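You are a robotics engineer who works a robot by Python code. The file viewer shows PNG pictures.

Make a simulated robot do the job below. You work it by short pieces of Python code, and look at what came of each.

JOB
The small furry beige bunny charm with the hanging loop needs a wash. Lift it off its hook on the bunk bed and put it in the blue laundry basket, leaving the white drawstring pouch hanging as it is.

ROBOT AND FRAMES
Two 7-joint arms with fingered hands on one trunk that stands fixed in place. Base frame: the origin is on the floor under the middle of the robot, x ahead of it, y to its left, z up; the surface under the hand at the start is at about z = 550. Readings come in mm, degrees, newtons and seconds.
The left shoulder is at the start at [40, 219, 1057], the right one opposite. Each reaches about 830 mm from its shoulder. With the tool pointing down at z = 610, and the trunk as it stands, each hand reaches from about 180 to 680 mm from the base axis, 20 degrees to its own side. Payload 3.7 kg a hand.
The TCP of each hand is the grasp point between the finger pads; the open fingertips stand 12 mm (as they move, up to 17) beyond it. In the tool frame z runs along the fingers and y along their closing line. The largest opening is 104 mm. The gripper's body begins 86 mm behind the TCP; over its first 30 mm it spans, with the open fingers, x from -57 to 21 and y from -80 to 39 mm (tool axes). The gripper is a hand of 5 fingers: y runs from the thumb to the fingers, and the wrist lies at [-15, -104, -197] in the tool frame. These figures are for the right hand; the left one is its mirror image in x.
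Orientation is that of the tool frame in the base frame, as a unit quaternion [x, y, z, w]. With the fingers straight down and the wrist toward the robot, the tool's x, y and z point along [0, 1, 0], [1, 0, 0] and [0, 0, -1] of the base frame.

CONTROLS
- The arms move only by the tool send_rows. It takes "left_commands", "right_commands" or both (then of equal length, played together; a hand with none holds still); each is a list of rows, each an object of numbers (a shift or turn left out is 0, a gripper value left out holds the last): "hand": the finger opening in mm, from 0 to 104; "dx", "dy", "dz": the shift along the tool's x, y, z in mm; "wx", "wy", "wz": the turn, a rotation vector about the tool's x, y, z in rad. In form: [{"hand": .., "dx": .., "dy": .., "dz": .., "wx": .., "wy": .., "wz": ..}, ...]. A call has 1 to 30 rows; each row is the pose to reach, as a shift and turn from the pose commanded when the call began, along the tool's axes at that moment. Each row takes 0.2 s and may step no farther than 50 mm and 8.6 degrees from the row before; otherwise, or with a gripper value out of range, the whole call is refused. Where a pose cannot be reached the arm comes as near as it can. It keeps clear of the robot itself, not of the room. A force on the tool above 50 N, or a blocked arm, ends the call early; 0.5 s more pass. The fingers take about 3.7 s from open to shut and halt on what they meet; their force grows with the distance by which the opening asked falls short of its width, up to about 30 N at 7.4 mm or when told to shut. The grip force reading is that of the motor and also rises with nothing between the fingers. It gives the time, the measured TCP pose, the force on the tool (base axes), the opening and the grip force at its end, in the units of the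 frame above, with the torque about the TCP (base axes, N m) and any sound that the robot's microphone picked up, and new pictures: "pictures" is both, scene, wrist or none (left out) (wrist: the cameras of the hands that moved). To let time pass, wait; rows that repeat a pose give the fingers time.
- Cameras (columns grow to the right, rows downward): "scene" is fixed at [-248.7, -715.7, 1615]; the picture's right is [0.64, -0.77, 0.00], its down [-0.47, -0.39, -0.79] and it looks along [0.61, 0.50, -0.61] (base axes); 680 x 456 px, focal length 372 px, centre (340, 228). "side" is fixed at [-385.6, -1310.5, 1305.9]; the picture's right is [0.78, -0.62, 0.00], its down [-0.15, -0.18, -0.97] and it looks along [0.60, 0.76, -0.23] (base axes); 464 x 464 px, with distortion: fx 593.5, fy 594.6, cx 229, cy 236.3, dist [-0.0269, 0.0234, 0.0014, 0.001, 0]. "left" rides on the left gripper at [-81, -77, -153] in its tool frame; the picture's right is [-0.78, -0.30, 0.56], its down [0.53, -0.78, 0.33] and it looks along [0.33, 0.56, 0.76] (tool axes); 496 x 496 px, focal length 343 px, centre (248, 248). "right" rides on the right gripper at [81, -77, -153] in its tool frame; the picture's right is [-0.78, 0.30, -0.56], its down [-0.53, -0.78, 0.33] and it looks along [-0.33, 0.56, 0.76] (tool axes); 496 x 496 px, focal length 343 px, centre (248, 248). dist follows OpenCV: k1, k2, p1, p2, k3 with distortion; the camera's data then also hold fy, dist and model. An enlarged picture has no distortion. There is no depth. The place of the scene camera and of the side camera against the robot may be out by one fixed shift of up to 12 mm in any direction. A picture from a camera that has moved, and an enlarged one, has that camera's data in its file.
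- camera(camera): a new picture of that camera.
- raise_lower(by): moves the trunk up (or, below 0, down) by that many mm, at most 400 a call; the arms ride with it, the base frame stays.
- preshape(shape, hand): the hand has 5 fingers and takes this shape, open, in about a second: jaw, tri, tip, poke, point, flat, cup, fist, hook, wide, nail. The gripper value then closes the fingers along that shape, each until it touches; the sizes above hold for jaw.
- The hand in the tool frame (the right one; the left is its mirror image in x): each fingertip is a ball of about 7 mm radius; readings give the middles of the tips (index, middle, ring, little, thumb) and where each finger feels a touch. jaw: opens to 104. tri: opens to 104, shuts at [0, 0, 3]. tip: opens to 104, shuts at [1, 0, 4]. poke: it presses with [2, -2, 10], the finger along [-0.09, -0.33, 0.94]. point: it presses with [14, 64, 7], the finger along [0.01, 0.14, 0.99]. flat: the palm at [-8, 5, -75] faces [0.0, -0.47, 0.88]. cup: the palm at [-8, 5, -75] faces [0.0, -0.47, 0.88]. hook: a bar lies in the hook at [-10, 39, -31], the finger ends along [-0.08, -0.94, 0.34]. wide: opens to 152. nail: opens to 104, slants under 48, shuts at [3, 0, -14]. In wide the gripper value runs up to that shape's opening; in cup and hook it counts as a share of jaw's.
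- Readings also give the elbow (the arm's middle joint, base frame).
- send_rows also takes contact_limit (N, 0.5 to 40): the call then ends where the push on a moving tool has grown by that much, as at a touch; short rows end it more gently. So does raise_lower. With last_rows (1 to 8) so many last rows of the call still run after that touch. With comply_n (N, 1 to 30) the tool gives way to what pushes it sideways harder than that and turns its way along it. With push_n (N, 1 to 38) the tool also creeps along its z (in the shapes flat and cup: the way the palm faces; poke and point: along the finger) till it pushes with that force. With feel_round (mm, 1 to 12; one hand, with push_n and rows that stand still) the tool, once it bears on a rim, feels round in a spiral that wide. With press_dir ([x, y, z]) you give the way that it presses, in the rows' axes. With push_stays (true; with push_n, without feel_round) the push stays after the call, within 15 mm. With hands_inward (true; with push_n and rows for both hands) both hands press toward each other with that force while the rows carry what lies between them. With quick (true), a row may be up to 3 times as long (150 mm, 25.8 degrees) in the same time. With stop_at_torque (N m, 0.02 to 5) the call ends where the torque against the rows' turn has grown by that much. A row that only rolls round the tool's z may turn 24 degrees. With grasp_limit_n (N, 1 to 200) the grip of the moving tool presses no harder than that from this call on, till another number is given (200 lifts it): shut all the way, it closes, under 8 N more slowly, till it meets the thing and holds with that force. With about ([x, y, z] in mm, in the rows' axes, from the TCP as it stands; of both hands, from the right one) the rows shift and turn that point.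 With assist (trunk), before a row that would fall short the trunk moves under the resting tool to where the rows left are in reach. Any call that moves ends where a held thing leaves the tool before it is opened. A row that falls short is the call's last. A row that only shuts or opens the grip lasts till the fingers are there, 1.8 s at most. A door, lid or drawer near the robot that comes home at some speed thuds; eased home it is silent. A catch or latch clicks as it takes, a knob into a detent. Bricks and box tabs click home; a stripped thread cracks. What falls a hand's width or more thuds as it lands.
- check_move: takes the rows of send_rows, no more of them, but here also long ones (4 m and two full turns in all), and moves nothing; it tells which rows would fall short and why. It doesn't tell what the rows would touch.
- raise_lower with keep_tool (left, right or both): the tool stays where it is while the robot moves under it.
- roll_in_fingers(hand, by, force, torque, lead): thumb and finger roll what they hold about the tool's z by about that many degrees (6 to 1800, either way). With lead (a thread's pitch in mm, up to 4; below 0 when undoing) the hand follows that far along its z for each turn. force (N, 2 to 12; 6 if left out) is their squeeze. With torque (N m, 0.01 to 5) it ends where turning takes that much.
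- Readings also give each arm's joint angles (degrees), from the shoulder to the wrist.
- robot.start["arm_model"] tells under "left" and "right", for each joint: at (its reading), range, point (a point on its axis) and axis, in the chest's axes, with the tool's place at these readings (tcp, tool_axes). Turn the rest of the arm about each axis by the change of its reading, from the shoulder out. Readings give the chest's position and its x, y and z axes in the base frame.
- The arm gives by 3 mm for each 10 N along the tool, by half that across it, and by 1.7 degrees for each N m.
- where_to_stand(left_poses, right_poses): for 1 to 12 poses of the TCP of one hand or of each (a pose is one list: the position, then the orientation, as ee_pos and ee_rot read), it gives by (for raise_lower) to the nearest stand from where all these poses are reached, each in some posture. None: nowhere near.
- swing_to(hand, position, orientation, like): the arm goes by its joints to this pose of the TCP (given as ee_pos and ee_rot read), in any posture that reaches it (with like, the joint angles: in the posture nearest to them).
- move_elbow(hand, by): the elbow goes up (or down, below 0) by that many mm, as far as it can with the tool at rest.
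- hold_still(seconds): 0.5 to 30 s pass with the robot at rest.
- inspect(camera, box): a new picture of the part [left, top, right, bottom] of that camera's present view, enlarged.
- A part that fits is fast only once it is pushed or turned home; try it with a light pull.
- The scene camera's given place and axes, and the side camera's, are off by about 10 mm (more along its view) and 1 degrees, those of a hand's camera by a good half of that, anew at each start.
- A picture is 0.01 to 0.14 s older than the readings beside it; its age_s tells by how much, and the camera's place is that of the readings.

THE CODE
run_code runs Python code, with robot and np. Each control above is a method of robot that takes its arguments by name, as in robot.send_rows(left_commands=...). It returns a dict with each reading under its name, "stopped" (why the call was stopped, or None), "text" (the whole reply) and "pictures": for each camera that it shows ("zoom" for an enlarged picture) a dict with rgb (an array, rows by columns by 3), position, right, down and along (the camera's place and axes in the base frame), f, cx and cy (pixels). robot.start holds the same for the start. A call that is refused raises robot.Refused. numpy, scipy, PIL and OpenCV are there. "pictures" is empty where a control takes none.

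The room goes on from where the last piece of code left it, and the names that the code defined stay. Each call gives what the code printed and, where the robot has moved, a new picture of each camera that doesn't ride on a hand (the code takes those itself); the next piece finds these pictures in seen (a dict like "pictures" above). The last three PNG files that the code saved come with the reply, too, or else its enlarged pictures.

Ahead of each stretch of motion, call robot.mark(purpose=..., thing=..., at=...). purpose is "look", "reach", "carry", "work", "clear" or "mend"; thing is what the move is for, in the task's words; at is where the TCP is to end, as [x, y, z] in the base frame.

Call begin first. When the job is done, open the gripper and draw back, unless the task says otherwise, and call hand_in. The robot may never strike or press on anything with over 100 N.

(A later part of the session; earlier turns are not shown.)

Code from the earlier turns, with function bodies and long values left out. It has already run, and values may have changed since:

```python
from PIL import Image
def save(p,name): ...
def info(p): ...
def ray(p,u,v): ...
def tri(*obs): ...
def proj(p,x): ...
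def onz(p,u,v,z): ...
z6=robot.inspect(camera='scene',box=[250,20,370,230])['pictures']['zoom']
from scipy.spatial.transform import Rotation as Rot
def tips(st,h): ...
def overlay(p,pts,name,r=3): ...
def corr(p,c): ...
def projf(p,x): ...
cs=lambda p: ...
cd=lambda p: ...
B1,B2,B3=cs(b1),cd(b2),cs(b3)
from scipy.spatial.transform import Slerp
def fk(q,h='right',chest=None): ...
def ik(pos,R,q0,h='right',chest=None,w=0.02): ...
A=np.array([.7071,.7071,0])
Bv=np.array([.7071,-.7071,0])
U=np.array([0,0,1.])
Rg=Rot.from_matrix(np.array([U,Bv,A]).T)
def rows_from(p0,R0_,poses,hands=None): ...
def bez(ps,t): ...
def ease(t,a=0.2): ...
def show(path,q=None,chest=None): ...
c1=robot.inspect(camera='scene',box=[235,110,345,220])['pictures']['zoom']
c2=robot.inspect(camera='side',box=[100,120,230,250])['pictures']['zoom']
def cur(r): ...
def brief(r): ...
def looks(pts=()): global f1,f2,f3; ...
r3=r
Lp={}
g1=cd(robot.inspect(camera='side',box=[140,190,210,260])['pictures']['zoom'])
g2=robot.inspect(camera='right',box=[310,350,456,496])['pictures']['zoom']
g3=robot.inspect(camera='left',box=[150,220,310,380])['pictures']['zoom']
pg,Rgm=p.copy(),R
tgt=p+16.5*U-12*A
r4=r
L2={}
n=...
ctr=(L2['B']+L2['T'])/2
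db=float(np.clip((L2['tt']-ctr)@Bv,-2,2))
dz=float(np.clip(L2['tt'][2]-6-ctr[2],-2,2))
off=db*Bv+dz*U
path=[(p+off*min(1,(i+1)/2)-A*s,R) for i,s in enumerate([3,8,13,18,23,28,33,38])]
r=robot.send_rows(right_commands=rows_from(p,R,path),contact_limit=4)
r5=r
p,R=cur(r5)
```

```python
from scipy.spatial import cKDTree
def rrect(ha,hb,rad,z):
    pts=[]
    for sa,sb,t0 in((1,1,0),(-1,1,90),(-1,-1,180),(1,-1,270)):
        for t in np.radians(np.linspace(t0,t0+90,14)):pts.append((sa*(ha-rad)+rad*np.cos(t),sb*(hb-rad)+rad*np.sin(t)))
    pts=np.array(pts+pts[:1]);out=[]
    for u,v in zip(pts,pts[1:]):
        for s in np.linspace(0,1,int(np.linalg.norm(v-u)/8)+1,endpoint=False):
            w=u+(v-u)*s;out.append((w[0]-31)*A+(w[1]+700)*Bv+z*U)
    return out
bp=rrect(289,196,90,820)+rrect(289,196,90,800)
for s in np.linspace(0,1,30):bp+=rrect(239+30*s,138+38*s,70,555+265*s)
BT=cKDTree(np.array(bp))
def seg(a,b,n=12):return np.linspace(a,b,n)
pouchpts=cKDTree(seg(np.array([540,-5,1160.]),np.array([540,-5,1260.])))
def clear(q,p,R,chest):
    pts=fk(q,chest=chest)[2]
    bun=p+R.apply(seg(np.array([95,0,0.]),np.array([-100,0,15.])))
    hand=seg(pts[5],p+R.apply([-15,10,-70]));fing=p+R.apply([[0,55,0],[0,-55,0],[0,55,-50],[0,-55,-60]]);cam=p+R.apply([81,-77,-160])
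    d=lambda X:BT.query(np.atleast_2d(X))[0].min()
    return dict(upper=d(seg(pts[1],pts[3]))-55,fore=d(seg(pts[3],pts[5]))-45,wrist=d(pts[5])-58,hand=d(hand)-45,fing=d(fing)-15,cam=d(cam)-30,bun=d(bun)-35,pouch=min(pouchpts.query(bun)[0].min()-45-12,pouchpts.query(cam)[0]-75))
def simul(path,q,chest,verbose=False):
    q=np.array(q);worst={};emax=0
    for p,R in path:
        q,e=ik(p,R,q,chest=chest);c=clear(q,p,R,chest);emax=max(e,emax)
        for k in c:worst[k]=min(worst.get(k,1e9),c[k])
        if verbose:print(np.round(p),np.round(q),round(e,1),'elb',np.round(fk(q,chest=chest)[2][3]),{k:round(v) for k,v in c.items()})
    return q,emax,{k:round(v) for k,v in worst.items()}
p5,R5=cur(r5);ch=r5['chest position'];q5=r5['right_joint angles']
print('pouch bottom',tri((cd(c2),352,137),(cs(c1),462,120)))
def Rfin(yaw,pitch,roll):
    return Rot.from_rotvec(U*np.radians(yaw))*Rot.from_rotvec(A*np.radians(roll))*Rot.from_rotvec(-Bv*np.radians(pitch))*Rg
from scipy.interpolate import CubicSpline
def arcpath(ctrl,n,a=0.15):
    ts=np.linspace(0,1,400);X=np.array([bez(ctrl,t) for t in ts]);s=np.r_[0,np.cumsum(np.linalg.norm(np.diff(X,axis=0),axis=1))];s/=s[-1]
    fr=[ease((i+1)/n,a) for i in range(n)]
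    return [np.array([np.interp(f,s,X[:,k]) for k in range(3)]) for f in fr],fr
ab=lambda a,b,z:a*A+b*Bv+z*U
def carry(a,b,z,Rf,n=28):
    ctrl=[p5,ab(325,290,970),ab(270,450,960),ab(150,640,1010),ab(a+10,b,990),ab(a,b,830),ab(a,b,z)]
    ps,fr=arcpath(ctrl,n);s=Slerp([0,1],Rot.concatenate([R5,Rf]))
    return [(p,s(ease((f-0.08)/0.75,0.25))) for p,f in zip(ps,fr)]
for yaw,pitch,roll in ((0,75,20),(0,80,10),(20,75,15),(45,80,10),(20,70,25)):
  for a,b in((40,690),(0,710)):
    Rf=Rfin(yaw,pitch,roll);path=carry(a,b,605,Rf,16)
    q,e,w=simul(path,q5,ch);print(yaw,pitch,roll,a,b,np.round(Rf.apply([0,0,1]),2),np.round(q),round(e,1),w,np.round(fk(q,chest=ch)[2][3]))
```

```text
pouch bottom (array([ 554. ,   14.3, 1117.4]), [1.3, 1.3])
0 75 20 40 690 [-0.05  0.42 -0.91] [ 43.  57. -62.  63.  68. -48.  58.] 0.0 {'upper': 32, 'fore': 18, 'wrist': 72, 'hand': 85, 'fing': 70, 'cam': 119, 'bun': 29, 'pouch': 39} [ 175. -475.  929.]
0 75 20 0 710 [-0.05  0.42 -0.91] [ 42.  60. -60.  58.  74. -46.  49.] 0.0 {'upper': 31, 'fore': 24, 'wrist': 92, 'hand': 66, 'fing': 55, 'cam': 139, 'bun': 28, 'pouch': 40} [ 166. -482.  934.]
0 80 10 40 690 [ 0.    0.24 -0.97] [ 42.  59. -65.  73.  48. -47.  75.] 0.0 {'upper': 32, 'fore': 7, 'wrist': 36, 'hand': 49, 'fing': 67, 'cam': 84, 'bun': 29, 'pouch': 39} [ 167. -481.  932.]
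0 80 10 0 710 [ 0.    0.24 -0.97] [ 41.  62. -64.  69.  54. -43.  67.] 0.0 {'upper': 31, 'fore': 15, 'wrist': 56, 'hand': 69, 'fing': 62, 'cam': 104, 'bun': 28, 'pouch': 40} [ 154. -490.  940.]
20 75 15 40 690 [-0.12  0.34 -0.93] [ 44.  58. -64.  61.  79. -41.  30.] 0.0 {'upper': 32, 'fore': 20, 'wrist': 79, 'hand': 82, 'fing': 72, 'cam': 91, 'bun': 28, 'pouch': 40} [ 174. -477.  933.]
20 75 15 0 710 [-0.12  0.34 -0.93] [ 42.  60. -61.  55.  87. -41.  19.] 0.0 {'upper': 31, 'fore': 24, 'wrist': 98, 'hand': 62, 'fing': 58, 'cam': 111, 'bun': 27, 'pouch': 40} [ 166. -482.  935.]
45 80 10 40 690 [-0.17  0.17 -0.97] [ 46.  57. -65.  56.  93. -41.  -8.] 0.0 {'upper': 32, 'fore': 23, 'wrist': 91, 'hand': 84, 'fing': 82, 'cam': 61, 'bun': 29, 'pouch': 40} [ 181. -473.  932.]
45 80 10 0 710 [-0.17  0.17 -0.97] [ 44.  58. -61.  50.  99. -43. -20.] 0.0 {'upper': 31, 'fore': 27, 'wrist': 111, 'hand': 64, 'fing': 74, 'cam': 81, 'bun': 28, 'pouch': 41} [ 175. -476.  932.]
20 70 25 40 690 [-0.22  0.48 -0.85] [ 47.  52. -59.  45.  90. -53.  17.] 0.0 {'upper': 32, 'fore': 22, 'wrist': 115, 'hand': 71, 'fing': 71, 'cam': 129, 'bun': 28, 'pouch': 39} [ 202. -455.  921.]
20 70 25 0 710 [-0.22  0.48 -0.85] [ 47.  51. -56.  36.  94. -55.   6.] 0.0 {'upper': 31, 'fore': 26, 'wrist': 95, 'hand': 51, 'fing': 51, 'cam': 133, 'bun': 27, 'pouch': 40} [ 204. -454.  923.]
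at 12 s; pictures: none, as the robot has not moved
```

```python
Rf=Rfin(15,75,18);over=ab(25,700,830);down=ab(20,705,605)
ctrl=[p5,ab(325,290,965),ab(275,450,975),ab(150,620,1030),ab(35,695,990),over]
ps,fr=arcpath(ctrl,22,0.2);s=Slerp([0,1],Rot.concatenate([R5,Rf]))
path=[(p,s(ease((f-0.1)/0.9,0.2))) for p,f in zip(ps,fr)]
path2=[(over+(down-over)*t,Rf) for t in np.linspace(0,1,7)[1:]]
print(simul(path+path2,q5,ch,True))
ck=robot.check_move(right_commands=rows_from(p5,R5,path+path2))['text'];print(ck)
```

```text
[ 459.   58. 1066.] [ 56.   8. -64. 130. -23. -99. 144.] 0.0 elb [ 308. -243.  887.] {'upper': 78, 'fore': 88, 'wrist': 341, 'hand': 286, 'fing': 306, 'cam': 414, 'bun': 286, 'pouch': 46}
[ 457.   53. 1055.] [ 54.  10. -66. 131. -25. -98. 145.] 0.0 elb [ 303. -252.  880.] {'upper': 72, 'fore': 82, 'wrist': 333, 'hand': 275, 'fing': 294, 'cam': 404, 'bun': 276, 'pouch': 45}
[ 456.   41. 1038.] [ 52.  13. -67. 133. -26. -96. 147.] 0.0 elb [ 292. -271.  871.] {'upper': 62, 'fore': 72, 'wrist': 317, 'hand': 256, 'fing': 274, 'cam': 386, 'bun': 259, 'pouch': 43}
[ 458.   18. 1019.] [ 49.  19. -67. 135. -27. -93. 149.] 0.0 elb [ 277. -303.  863.] {'upper': 48, 'fore': 58, 'wrist': 292, 'hand': 227, 'fing': 245, 'cam': 359, 'bun': 230, 'pouch': 40}
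[ 465.  -15. 1005.] [ 47.  27. -65. 138. -24. -88. 151.] 0.0 elb [ 259. -346.  865.] {'upper': 34, 'fore': 44, 'wrist': 261, 'hand': 194, 'fing': 214, 'cam': 331, 'bun': 193, 'pouch': 38}
[474. -51. 998.] [ 46.  36. -61. 140. -16. -83. 152.] 0.0 elb [ 241. -390.  881.] {'upper': 29, 'fore': 39, 'wrist': 235, 'hand': 167, 'fing': 190, 'cam': 310, 'bun': 154, 'pouch': 43}
[482. -87. 994.] [ 48.  46. -57. 141.  -4. -77. 151.] 0.0 elb [ 221. -434.  910.] {'upper': 44, 'fore': 54, 'wrist': 216, 'hand': 149, 'fing': 176, 'cam': 298, 'bun': 116, 'pouch': 55}
[ 491. -124.  993.] [ 51.  56. -53. 140.  10. -70. 148.] 0.0 elb [ 197. -471.  947.] {'upper': 76, 'fore': 86, 'wrist': 206, 'hand': 139, 'fing': 164, 'cam': 293, 'bun': 80, 'pouch': 73}
[ 498. -160.  992.] [ 54.  65. -51. 137.  25. -62. 141.] 0.0 elb [ 170. -497.  981.] {'upper': 109, 'fore': 119, 'wrist': 203, 'hand': 139, 'fing': 156, 'cam': 293, 'bun': 53, 'pouch': 97}
[ 505. -197.  992.] [ 58.  71. -50. 133.  39. -56. 130.] 0.0 elb [ 146. -513. 1006.] {'upper': 136, 'fore': 146, 'wrist': 209, 'hand': 144, 'fing': 153, 'cam': 296, 'bun': 42, 'pouch': 125}
[ 511. -234.  991.] [ 60.  75. -49. 127.  54. -54. 116.] 0.0 elb [ 129. -520. 1023.] {'upper': 154, 'fore': 164, 'wrist': 219, 'hand': 152, 'fing': 154, 'cam': 303, 'bun': 44, 'pouch': 154}
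[ 515. -271.  989.] [ 63.  77. -48. 120.  67. -56. 101.] 0.0 elb [ 121. -523. 1031.] {'upper': 164, 'fore': 174, 'wrist': 234, 'hand': 163, 'fing': 157, 'cam': 310, 'bun': 53, 'pouch': 186}
[ 519. -308.  986.] [ 65.  78. -48. 113.  76. -60.  87.] 0.0 elb [ 121. -524. 1035.] {'upper': 168, 'fore': 178, 'wrist': 249, 'hand': 176, 'fing': 159, 'cam': 315, 'bun': 70, 'pouch': 218}
[ 521. -345.  979.] [ 67.  77. -48. 105.  81. -66.  75.] 0.0 elb [ 125. -523. 1036.] {'upper': 168, 'fore': 178, 'wrist': 262, 'hand': 188, 'fing': 157, 'cam': 318, 'bun': 89, 'pouch': 253}
[ 521. -380.  968.] [ 68.  75. -48.  97.  83. -72.  65.] 0.0 elb [ 133. -520. 1036.] {'upper': 166, 'fore': 176, 'wrist': 272, 'hand': 198, 'fing': 156, 'cam': 317, 'bun': 108, 'pouch': 288}
[ 521. -414.  951.] [ 70.  74. -49.  90.  83. -77.  56.] 0.0 elb [ 142. -517. 1034.] {'upper': 163, 'fore': 173, 'wrist': 276, 'hand': 204, 'fing': 152, 'cam': 310, 'bun': 125, 'pouch': 324}
[ 518. -442.  926.] [ 70.  72. -51.  84.  81. -80.  49.] 0.0 elb [ 150. -514. 1031.] {'upper': 160, 'fore': 170, 'wrist': 272, 'hand': 183, 'fing': 144, 'cam': 295, 'bun': 136, 'pouch': 340}
[ 516. -461.  896.] [ 68.  71. -53.  81.  80. -80.  44.] 0.0 elb [ 154. -512. 1026.] {'upper': 154, 'fore': 164, 'wrist': 257, 'hand': 154, 'fing': 132, 'cam': 272, 'bun': 116, 'pouch': 354}
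[ 514. -471.  868.] [ 66.  71. -54.  79.  79. -78.  42.] 0.0 elb [ 154. -512. 1021.] {'upper': 149, 'fore': 159, 'wrist': 238, 'hand': 132, 'fing': 117, 'cam': 249, 'bun': 103, 'pouch': 365}
[ 513. -476.  847.] [ 64.  71. -55.  78.  79. -75.  41.] 0.0 elb [ 153. -512. 1016.] {'upper': 145, 'fore': 155, 'wrist': 223, 'hand': 119, 'fing': 107, 'cam': 233, 'bun': 96, 'pouch': 372}
[ 513. -477.  834.] [ 63.  71. -55.  78.  79. -74.  41.] 0.0 elb [ 152. -512. 1014.] {'upper': 142, 'fore': 152, 'wrist': 213, 'hand': 112, 'fing': 101, 'cam': 223, 'bun': 93, 'pouch': 377}
[ 513. -477.  830.] [ 62.  71. -55.  78.  79. -73.  41.] 0.0 elb [ 152. -512. 1013.] {'upper': 141, 'fore': 151, 'wrist': 210, 'hand': 110, 'fing': 100, 'cam': 219, 'bun': 92, 'pouch': 379}
[ 513. -478.  792.] [ 58.  70. -57.  77.  79. -67.  40.] 0.0 elb [ 150. -510. 1003.] {'upper': 132, 'fore': 138, 'wrist': 180, 'hand': 97, 'fing': 91, 'cam': 191, 'bun': 87, 'pouch': 393}
[ 513. -480.  755.] [ 55.  69. -58.  75.  79. -62.  39.] 0.0 elb [ 152. -508.  992.] {'upper': 122, 'fore': 118, 'wrist': 154, 'hand': 90, 'fing': 85, 'cam': 166, 'bun': 84, 'pouch': 409}
[ 513. -481.  718.] [ 51.  67. -59.  71.  79. -57.  38.] 0.0 elb [ 155. -503.  979.] {'upper': 109, 'fore': 96, 'wrist': 131, 'hand': 84, 'fing': 79, 'cam': 145, 'bun': 80, 'pouch': 428}
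[ 513. -482.  680.] [ 48.  65. -60.  67.  79. -53.  36.] 0.0 elb [ 161. -496.  965.] {'upper': 95, 'fore': 72, 'wrist': 113, 'hand': 78, 'fing': 73, 'cam': 130, 'bun': 77, 'pouch': 449}
[ 513. -483.  642.] [ 46.  61. -60.  62.  79. -49.  33.] 0.0 elb [ 168. -487.  948.] {'upper': 79, 'fore': 48, 'wrist': 102, 'hand': 72, 'fing': 67, 'cam': 123, 'bun': 73, 'pouch': 471}
[ 513. -484.  605.] [ 44.  57. -60.  55.  81. -45.  29.] 0.0 elb [ 178. -474.  929.] {'upper': 63, 'fore': 23, 'wrist': 97, 'hand': 66, 'fing': 60, 'cam': 118, 'bun': 70, 'pouch': 495}
(array([ 43.72236643,  57.00055908, -60.36412519,  55.03268327,
        80.77979099, -45.02773406,  28.90633363]), np.float64(0.005431535661739984), {'upper': 29, 'fore': 23, 'wrist': 97, 'hand': 66, 'fing': 60, 'cam': 118, 'bun': 42, 'pouch': 38})
every row is in reach
right fingertips at the last pose, as now bent (base frame): [[542.0, -487.0, 593.0], [532.0, -502.0, 589.0], [504.0, -525.0, 659.0], [497.0, -535.0, 660.0], [491.0, -468.0, 609.0]]
at 12 s; pictures: scene, side
```

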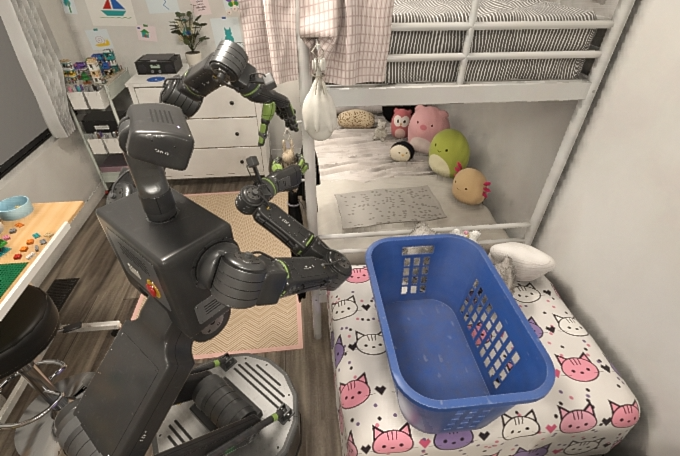

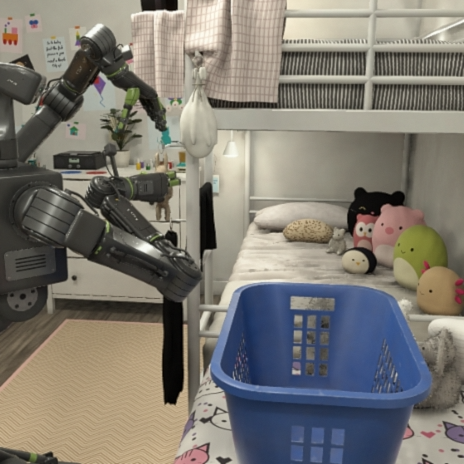

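```python
robot.mark(purpose='carry',thing='beige bunny charm',at=down.tolist())
r=robot.send_rows(right_commands=rows_from(p5,R5,path),pictures='wrist');r6=r;brief(r);print(r['chest position'])
R6=r['pictures']['right'];save(R6,'R6.png')
h1=cs(robot.inspect(camera='scene',box=[350,200,540,380])['pictures']['zoom']);save(h1,'h1.png')
h2=cd(robot.inspect(camera='side',box=[200,190,440,430])['pictures']['zoom']);save(h2,'h2.png')
print(simul(path2,r['right_joint angles'],r['chest position'],True))
```

```text
stopped None
time 17.8
right_ee_pos [513.7, -476.6, 828.4]
right_ee_rot [0.858, 0.471, 0.039, -0.201]
right_ft_force [-0.4, -0.2, -0.6]
right_wrist_torque [0.02, -0.02, 0.02]
right_opening 38.7
right_gripper_force 9.4
right_shape tri
right_fingertips [[7.5, 25.9, 3.6], [-8.9, 28.0, 3.4], [-24.7, -5.6, -66.6], [-37.0, -5.8, -69.8], [-0.2, -26.1, 2.5]]
right_touch [[7.7, 20.1, 4.7], [-9.8, 23.2, 3.5], None, None, [-1.2, -21.3, 3.2]]
right_joint angles [61.1, 70.7, -53.4, 78.4, 78.4, -73.5, 41.3]
right_elbow [151.4, -514.8, 1009.1]
right joints allow a turn about the tool's z of [90.0, -80.0]
[0.9, -2.4, 1055.5]
[ 513. -478.  792.] [ 57.  70. -55.  77.  78. -68.  41.] 0.0 elb [ 150. -512.  999.] {'upper': 129, 'fore': 135, 'wrist': 180, 'hand': 97, 'fing': 91, 'cam': 191, 'bun': 87, 'pouch': 393}
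[ 513. -480.  755.] [ 53.  69. -56.  75.  78. -63.  40.] 0.0 elb [ 151. -509.  988.] {'upper': 118, 'fore': 116, 'wrist': 154, 'hand': 90, 'fing': 85, 'cam': 166, 'bun': 84, 'pouch': 409}
[ 513. -481.  718.] [ 50.  67. -57.  72.  78. -58.  38.] 0.0 elb [ 155. -505.  976.] {'upper': 105, 'fore': 94, 'wrist': 131, 'hand': 84, 'fing': 79, 'cam': 145, 'bun': 80, 'pouch': 428}
[ 513. -482.  680.] [ 47.  64. -58.  68.  78. -54.  37.] 0.0 elb [ 160. -498.  961.] {'upper': 91, 'fore': 70, 'wrist': 113, 'hand': 78, 'fing': 73, 'cam': 130, 'bun': 77, 'pouch': 449}
[ 513. -483.  642.] [ 45.  61. -58.  62.  78. -50.  34.] 0.0 elb [ 167. -488.  944.] {'upper': 76, 'fore': 46, 'wrist': 102, 'hand': 72, 'fing': 67, 'cam': 123, 'bun': 73, 'pouch': 471}
[ 513. -484.  605.] [ 43.  57. -58.  55.  79. -46.  29.] 0.0 elb [ 176. -475.  926.] {'upper': 60, 'fore': 22, 'wrist': 97, 'hand': 66, 'fing': 60, 'cam': 118, 'bun': 70, 'pouch': 495}
(array([ 42.87665852,  56.6818939 , -58.47655979,  55.49907442,
        79.26729749, -45.75551243,  29.44717229]), np.float64(0.0027115304477581138), {'upper': 60, 'fore': 22, 'wrist': 97, 'hand': 66, 'fing': 60, 'cam': 118, 'bun': 70, 'pouch': 393})
at 18 s; pictures: scene, side, R6.png, h1.png, h2.png
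```

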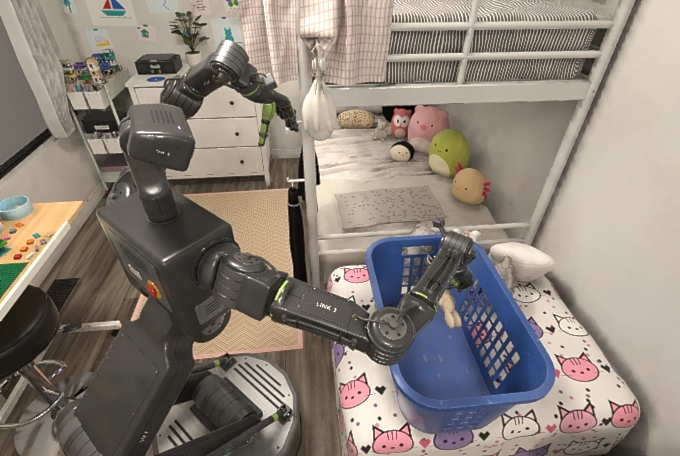

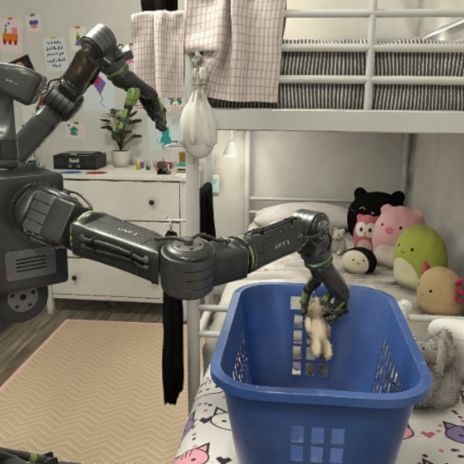

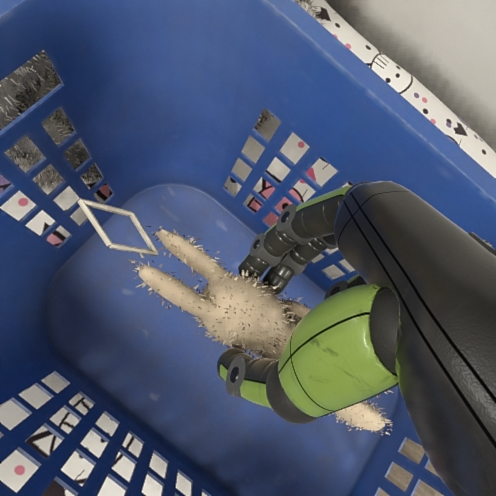

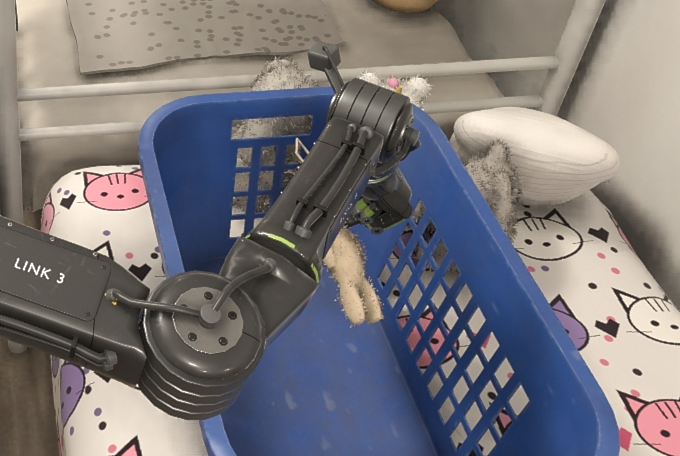

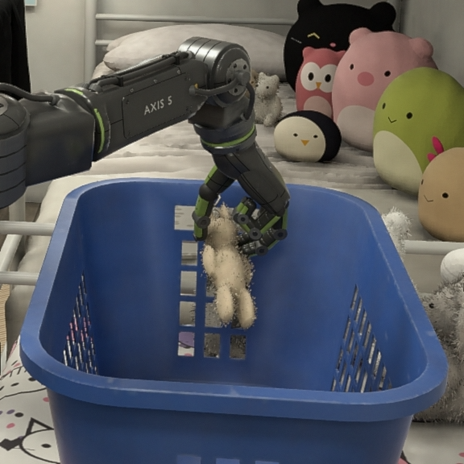

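```python
ft=[tri((h1,356,318),(h2,227,316)),tri((h1,375,316),(h2,247,320))];print(ft)
p6,Rc=cur(r6)
drop=p6[2]-min(f[0][2] for f in ft)+6;print('feet below TCP',drop)
zt=555+drop
low=ab(20,705,zt+22)
n=9
path=[(p6+(low-p6)*ease((i+1)/n,0.3),Rc) for i in range(n)]
robot.mark(purpose='carry',thing='beige bunny charm',at=ab(20,705,zt).tolist())
r=robot.send_rows(right_commands=rows_from(p6,Rc,path),pictures='wrist');r7=r;brief(r)
print(clear(r['right_joint angles'],*cur(r),r['chest position']))
R7=r['pictures']['right'];save(R7,'R7.png')
h1=cs(robot.inspect(camera='scene',box=[340,240,530,420])['pictures']['zoom']);save(h1,'h1.png')
h2=cd(robot.inspect(camera='side',box=[160,210,400,450])['pictures']['zoom']);save(h2,'h2.png')
```

```text
[(array([ 438. , -555.2,  781.4]), [0.4, 0.4]), (array([ 455.4, -568.8,  777.4]), [1.5, 1.5])]
feet below TCP 57.0
stopped None
time 20.0
right_ee_pos [511.4, -485.5, 635.1]
right_ee_rot [0.858, 0.471, 0.039, -0.201]
right_ft_force [-0.9, 1.1, -0.4]
right_wrist_torque [0.01, 0.0, 0.0]
right_opening 38.0
right_gripper_force 9.9
right_shape tri
right_fingertips [[7.5, 25.9, 3.6], [-9.3, 27.5, 3.0], [-24.7, -5.6, -66.6], [-37.0, -5.8, -69.8], [-0.2, -26.1, 2.5]]
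right_touch [[8.1, 21.1, 3.2], [-9.6, 23.2, 3.0], None, None, [-0.2, -21.1, 2.9]]
right_joint angles [44.4, 61.0, -59.0, 61.9, 79.2, -48.1, 33.1]
right_elbow [165.6, -486.4, 942.9]
right joints allow a turn about the tool's z of [70.0, -50.0]
{'upper': np.float64(75.67903640162544), 'fore': np.float64(43.19730956240579), 'wrist': np.float64(100.61103958878954), 'hand': np.float64(69.93579816699038), 'fing': np.float64(64.58885089795123), 'cam': np.float64(122.84065007127381), 'bun': np.float64(75.39735568570786), 'pouch': 478.59648796353326}
at 20 s; pictures: scene, side, R7.png, h1.png, h2.png
```

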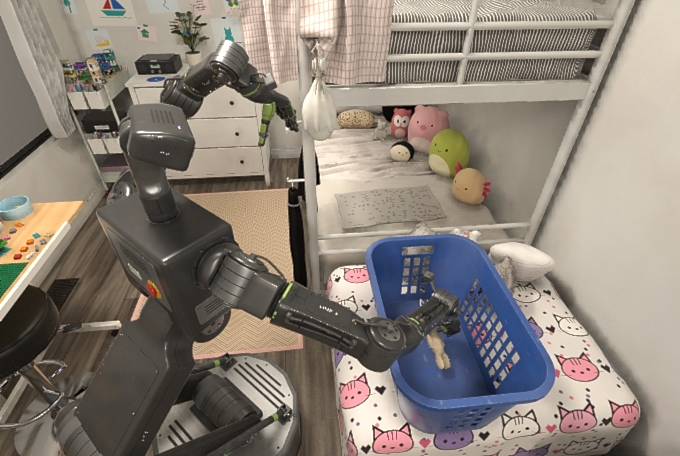

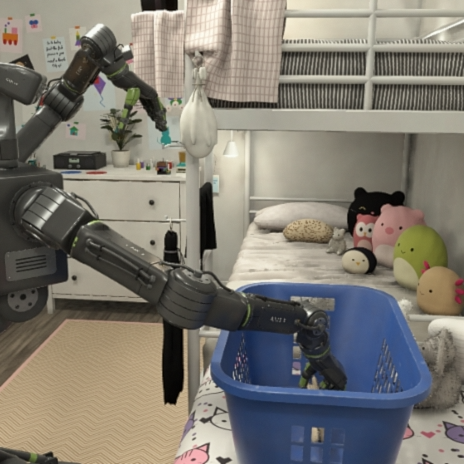

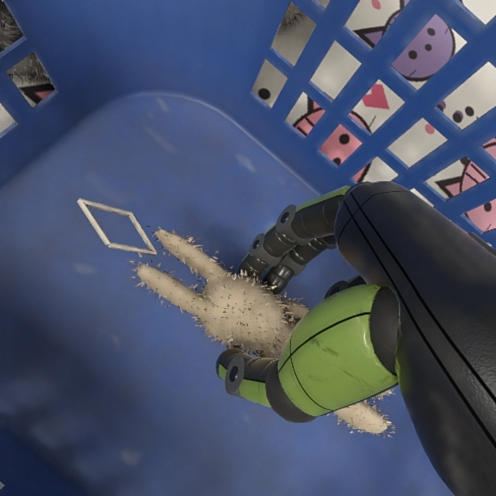

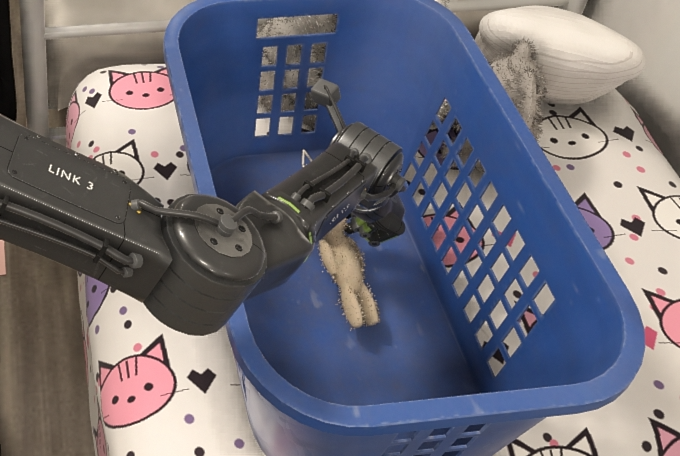

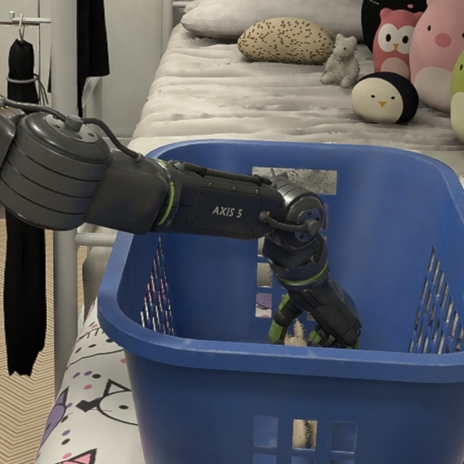

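```python
p7,Rc=cur(r7)
path=[(p7-U*s,Rc) for s in (5,10,15,20,25,29,32)]
r=robot.send_rows(right_commands=rows_from(p7,Rc,path),contact_limit=2.5,pictures='wrist');r8=r;brief(r)
print(clear(r['right_joint angles'],*cur(r),r['chest position']))
save(r['pictures']['right'],'R8.png')
h1=cs(robot.inspect(camera='scene',box=[380,290,490,400])['pictures']['zoom']);save(h1,'h1.png')
h2=cd(robot.inspect(camera='side',box=[160,224,400,464])['pictures']['zoom']);save(h2,'h2.png')
```

```text
stopped None
time 21.8
right_ee_pos [511.3, -485.7, 602.5]
right_ee_rot [0.858, 0.471, 0.038, -0.201]
right_ft_force [-0.3, 0.2, -0.7]
right_wrist_torque [-0.01, 0.01, -0.02]
right_opening 38.0
right_gripper_force 9.9
right_shape tri
right_fingertips [[7.5, 25.9, 3.6], [-9.3, 27.5, 3.0], [-24.7, -5.6, -66.6], [-37.0, -5.8, -69.8], [-0.2, -26.1, 2.5]]
right_touch [[8.5, 21.2, 3.1], [-9.8, 23.0, 2.6], None, None, [-1.3, -21.2, 2.9]]
right_joint angles [42.5, 57.4, -58.7, 56.3, 79.9, -45.1, 29.6]
right_elbow [175.8, -478.5, 925.5]
right joints allow a turn about the tool's z of [70.0, -40.0]
{'upper': np.float64(61.397745408066484), 'fore': np.float64(22.07335925526813), 'wrist': np.float64(95.93505483543203), 'hand': np.float64(65.25072174762667), 'fing': np.float64(59.877579351999756), 'cam': np.float64(118.38610467033502), 'bun': np.float64(71.99548468804132), 'pouch': 498.87431545922277}
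at 22 s; pictures: scene, side, R8.png, h1.png, h2.png
```

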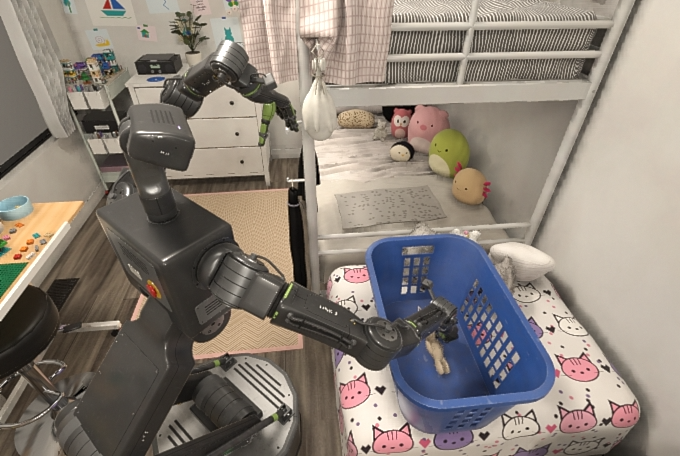

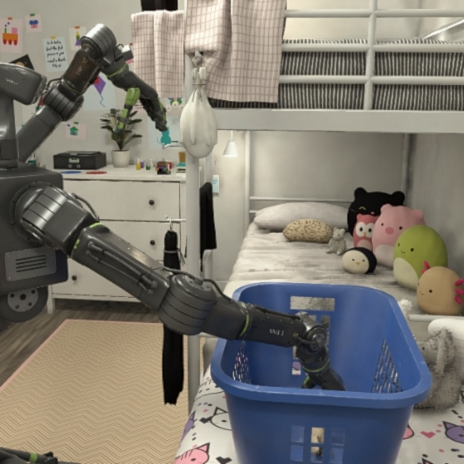

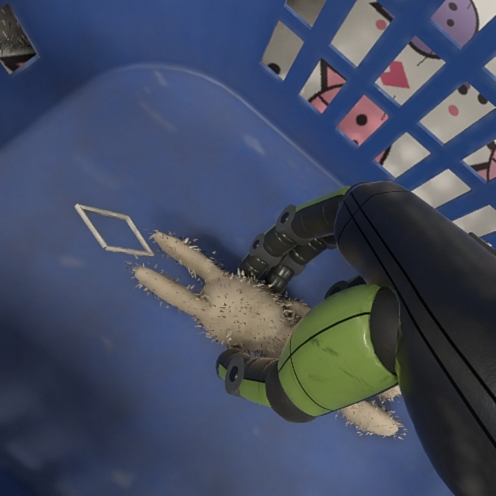

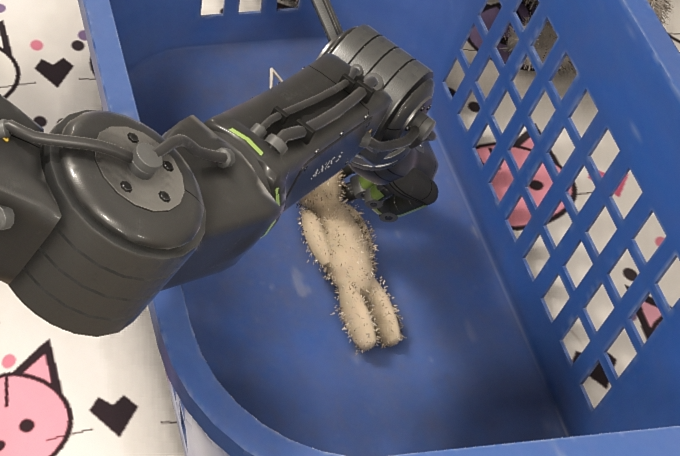

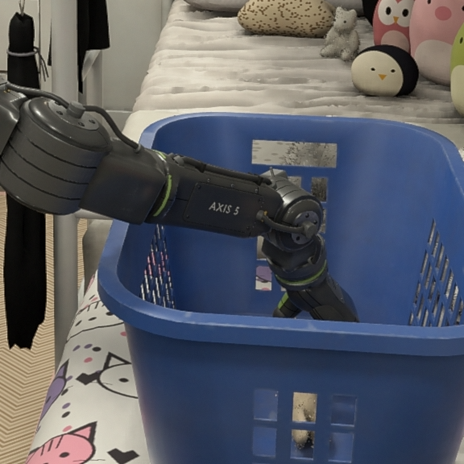

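```python
p8,Rc=cur(r8);up=ab(20,680,950)
robot.mark(purpose='clear',thing='beige bunny charm',at=up.tolist())
r=robot.send_rows(right_commands=[{'hand':92}],pictures='wrist');r9=r;brief(r);save(r['pictures']['right'],'R9.png')
if not any(t is not None for t in (r.get('right_touch') or [])) and r['right_opening']>82:
    n=11
    path=[(bez([p8,p8+170*U,up],ease((i+1)/n,0.3)),Rc) for i in range(n)]
    r=robot.send_rows(right_commands=rows_from(p8,Rc,path),pictures='wrist');r10=r;print(r['text']);save(r['pictures']['right'],'R10.png')
    h1=cs(robot.inspect(camera='scene',box=[330,215,590,445])['pictures']['zoom']);save(h1,'h1.png')
```

```text
stopped None
time 23.3
right_ee_pos [512.3, -483.7, 601.9]
right_ee_rot [0.858, 0.472, 0.038, -0.2]
right_ft_force [-0.2, 0.2, 0.2]
right_mean force [-0.17, -0.06, -0.2]
right_wrist_torque [-0.02, -0.04, 0.0]
right_opening 94.3
right_gripper_force 0.2
right_shape tri
right_fingertips [[8.9, 53.3, 3.3], [-8.8, 53.8, 4.1], [-24.6, -6.5, -57.4], [-36.9, -8.2, -62.9], [0.7, -54.0, 2.8]]
right_joint angles [42.5, 57.3, -58.7, 56.1, 79.9, -45.1, 29.5]
right_elbow [172.9, -478.3, 926.9]
right joints allow a turn about the tool's z of [70.0, -40.0]
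time: 26.1
left_ee_pos: [361.1, -20.3, 1207.1]
left_ee_rot: [0.707, 0.707, 0.0, -0.001]
left_ft_force: [0.4, 0.2, 1.2]
left_wrist_torque: [-0.03, 0.01, -0.02]
left_opening: 103.4
left_gripper_force: 0.1
left_shape: jaw
left_fingertips: [[-6.6, 58.5, 2.9], [11.7, 58.7, 4.1], [28.0, 59.5, 0.3], [42.6, 57.1, -18.7], [-0.2, -60.1, 2.5]]
left_joint angles: [130.9, 9.9, -66.8, 88.2, -86.6, 114.0, -100.2]
left_elbow: [272.1, 254.7, 1273.4]
right_ee_pos: [495.6, -465.8, 949.8]
right_ee_rot: [0.858, 0.471, 0.038, -0.201]
right_ft_force: [0.1, -0.1, 0.3]
right_wrist_torque: [0.0, 0.05, 0.02]
right_opening: 94.3
right_gripper_force: 0.0
right_shape: tri
right_fingertips: [[8.9, 53.3, 3.3], [-8.8, 53.8, 4.1], [-25.0, -6.5, -55.0], [-36.1, -9.0, -62.1], [0.7, -54.0, 2.8]]
right_joint angles: [73.9, 70.3, -47.4, 81.5, 77.9, -92.6, 43.6]
right_elbow: [157.3, -513.8, 1038.2]
right joints allow a turn about the tool's z of: [90.0, -90.0]
trunk travel left (down, up): [-294.0, 178.0]
chest position: [0.9, -2.3, 1055.9]
chest axes: [[1.0, 0.0, -0.0012], [0.0, 1.0, 0.0022], [0.0012, -0.0022, 1.0]]
at 26 s; pictures: scene, side, R9.png, R10.png, h1.png
```

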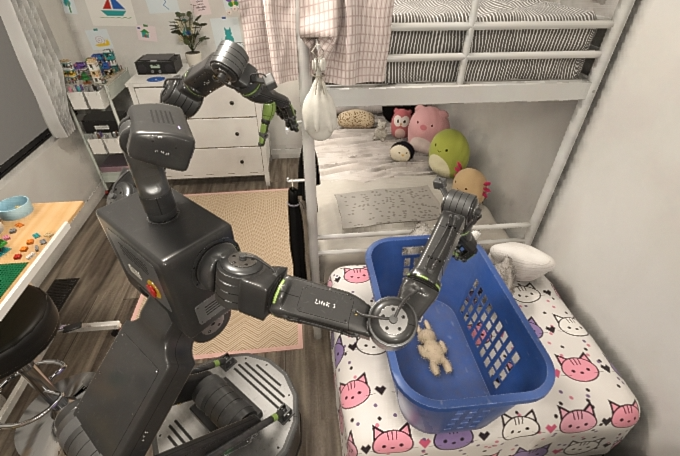

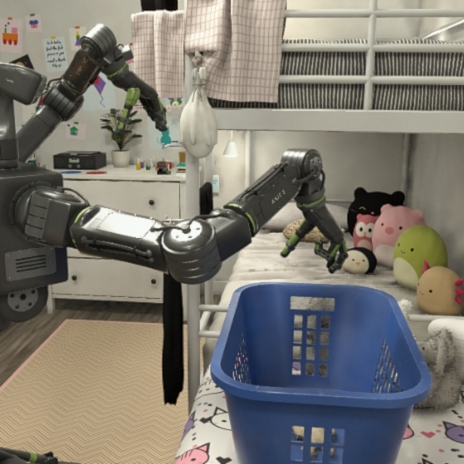

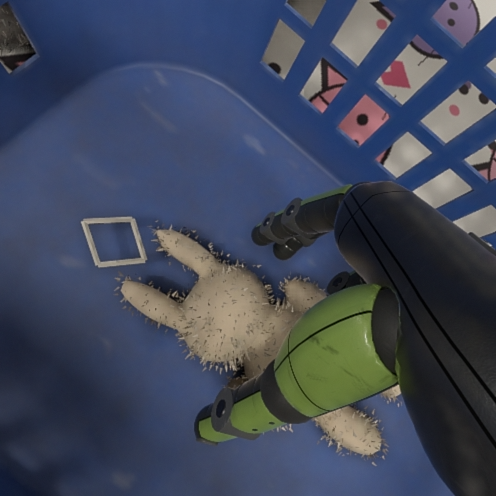

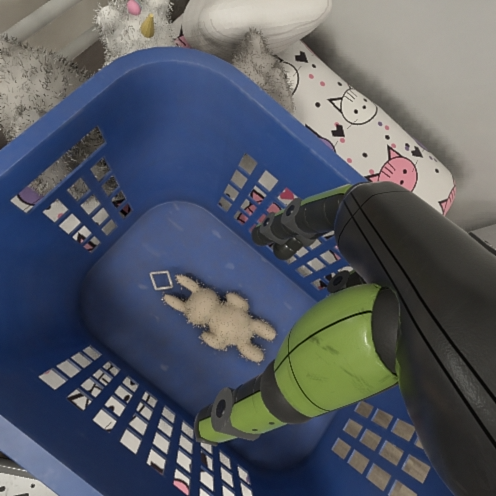

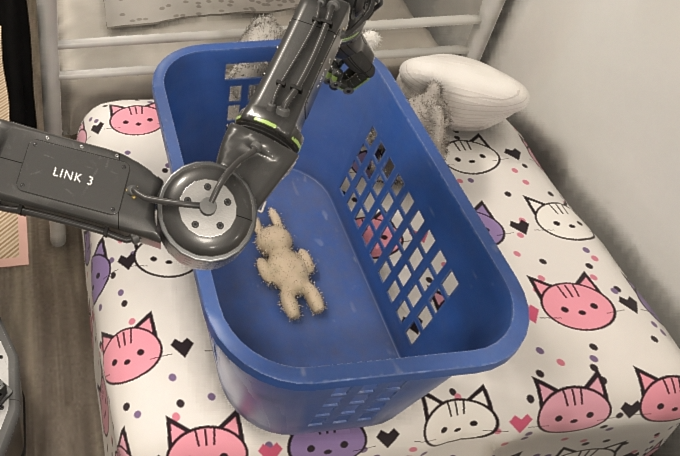

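```python
k=robot.inspect(camera='scene',box=[250,20,370,230])['pictures']['zoom']
Image.fromarray(np.hstack([np.asarray(z6['rgb'])[:,200:480],np.asarray(k['rgb'])[:,200:480]]).astype('uint8')).save('cmp.png')
```

```text
at 26 s; pictures: cmp.png
```

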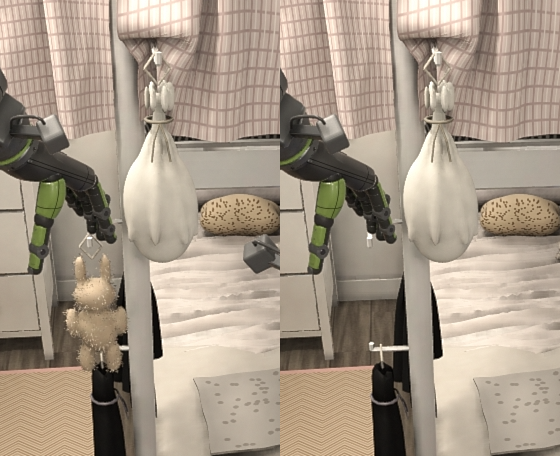

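Request:
hand_in()

```text
Handed in.
```

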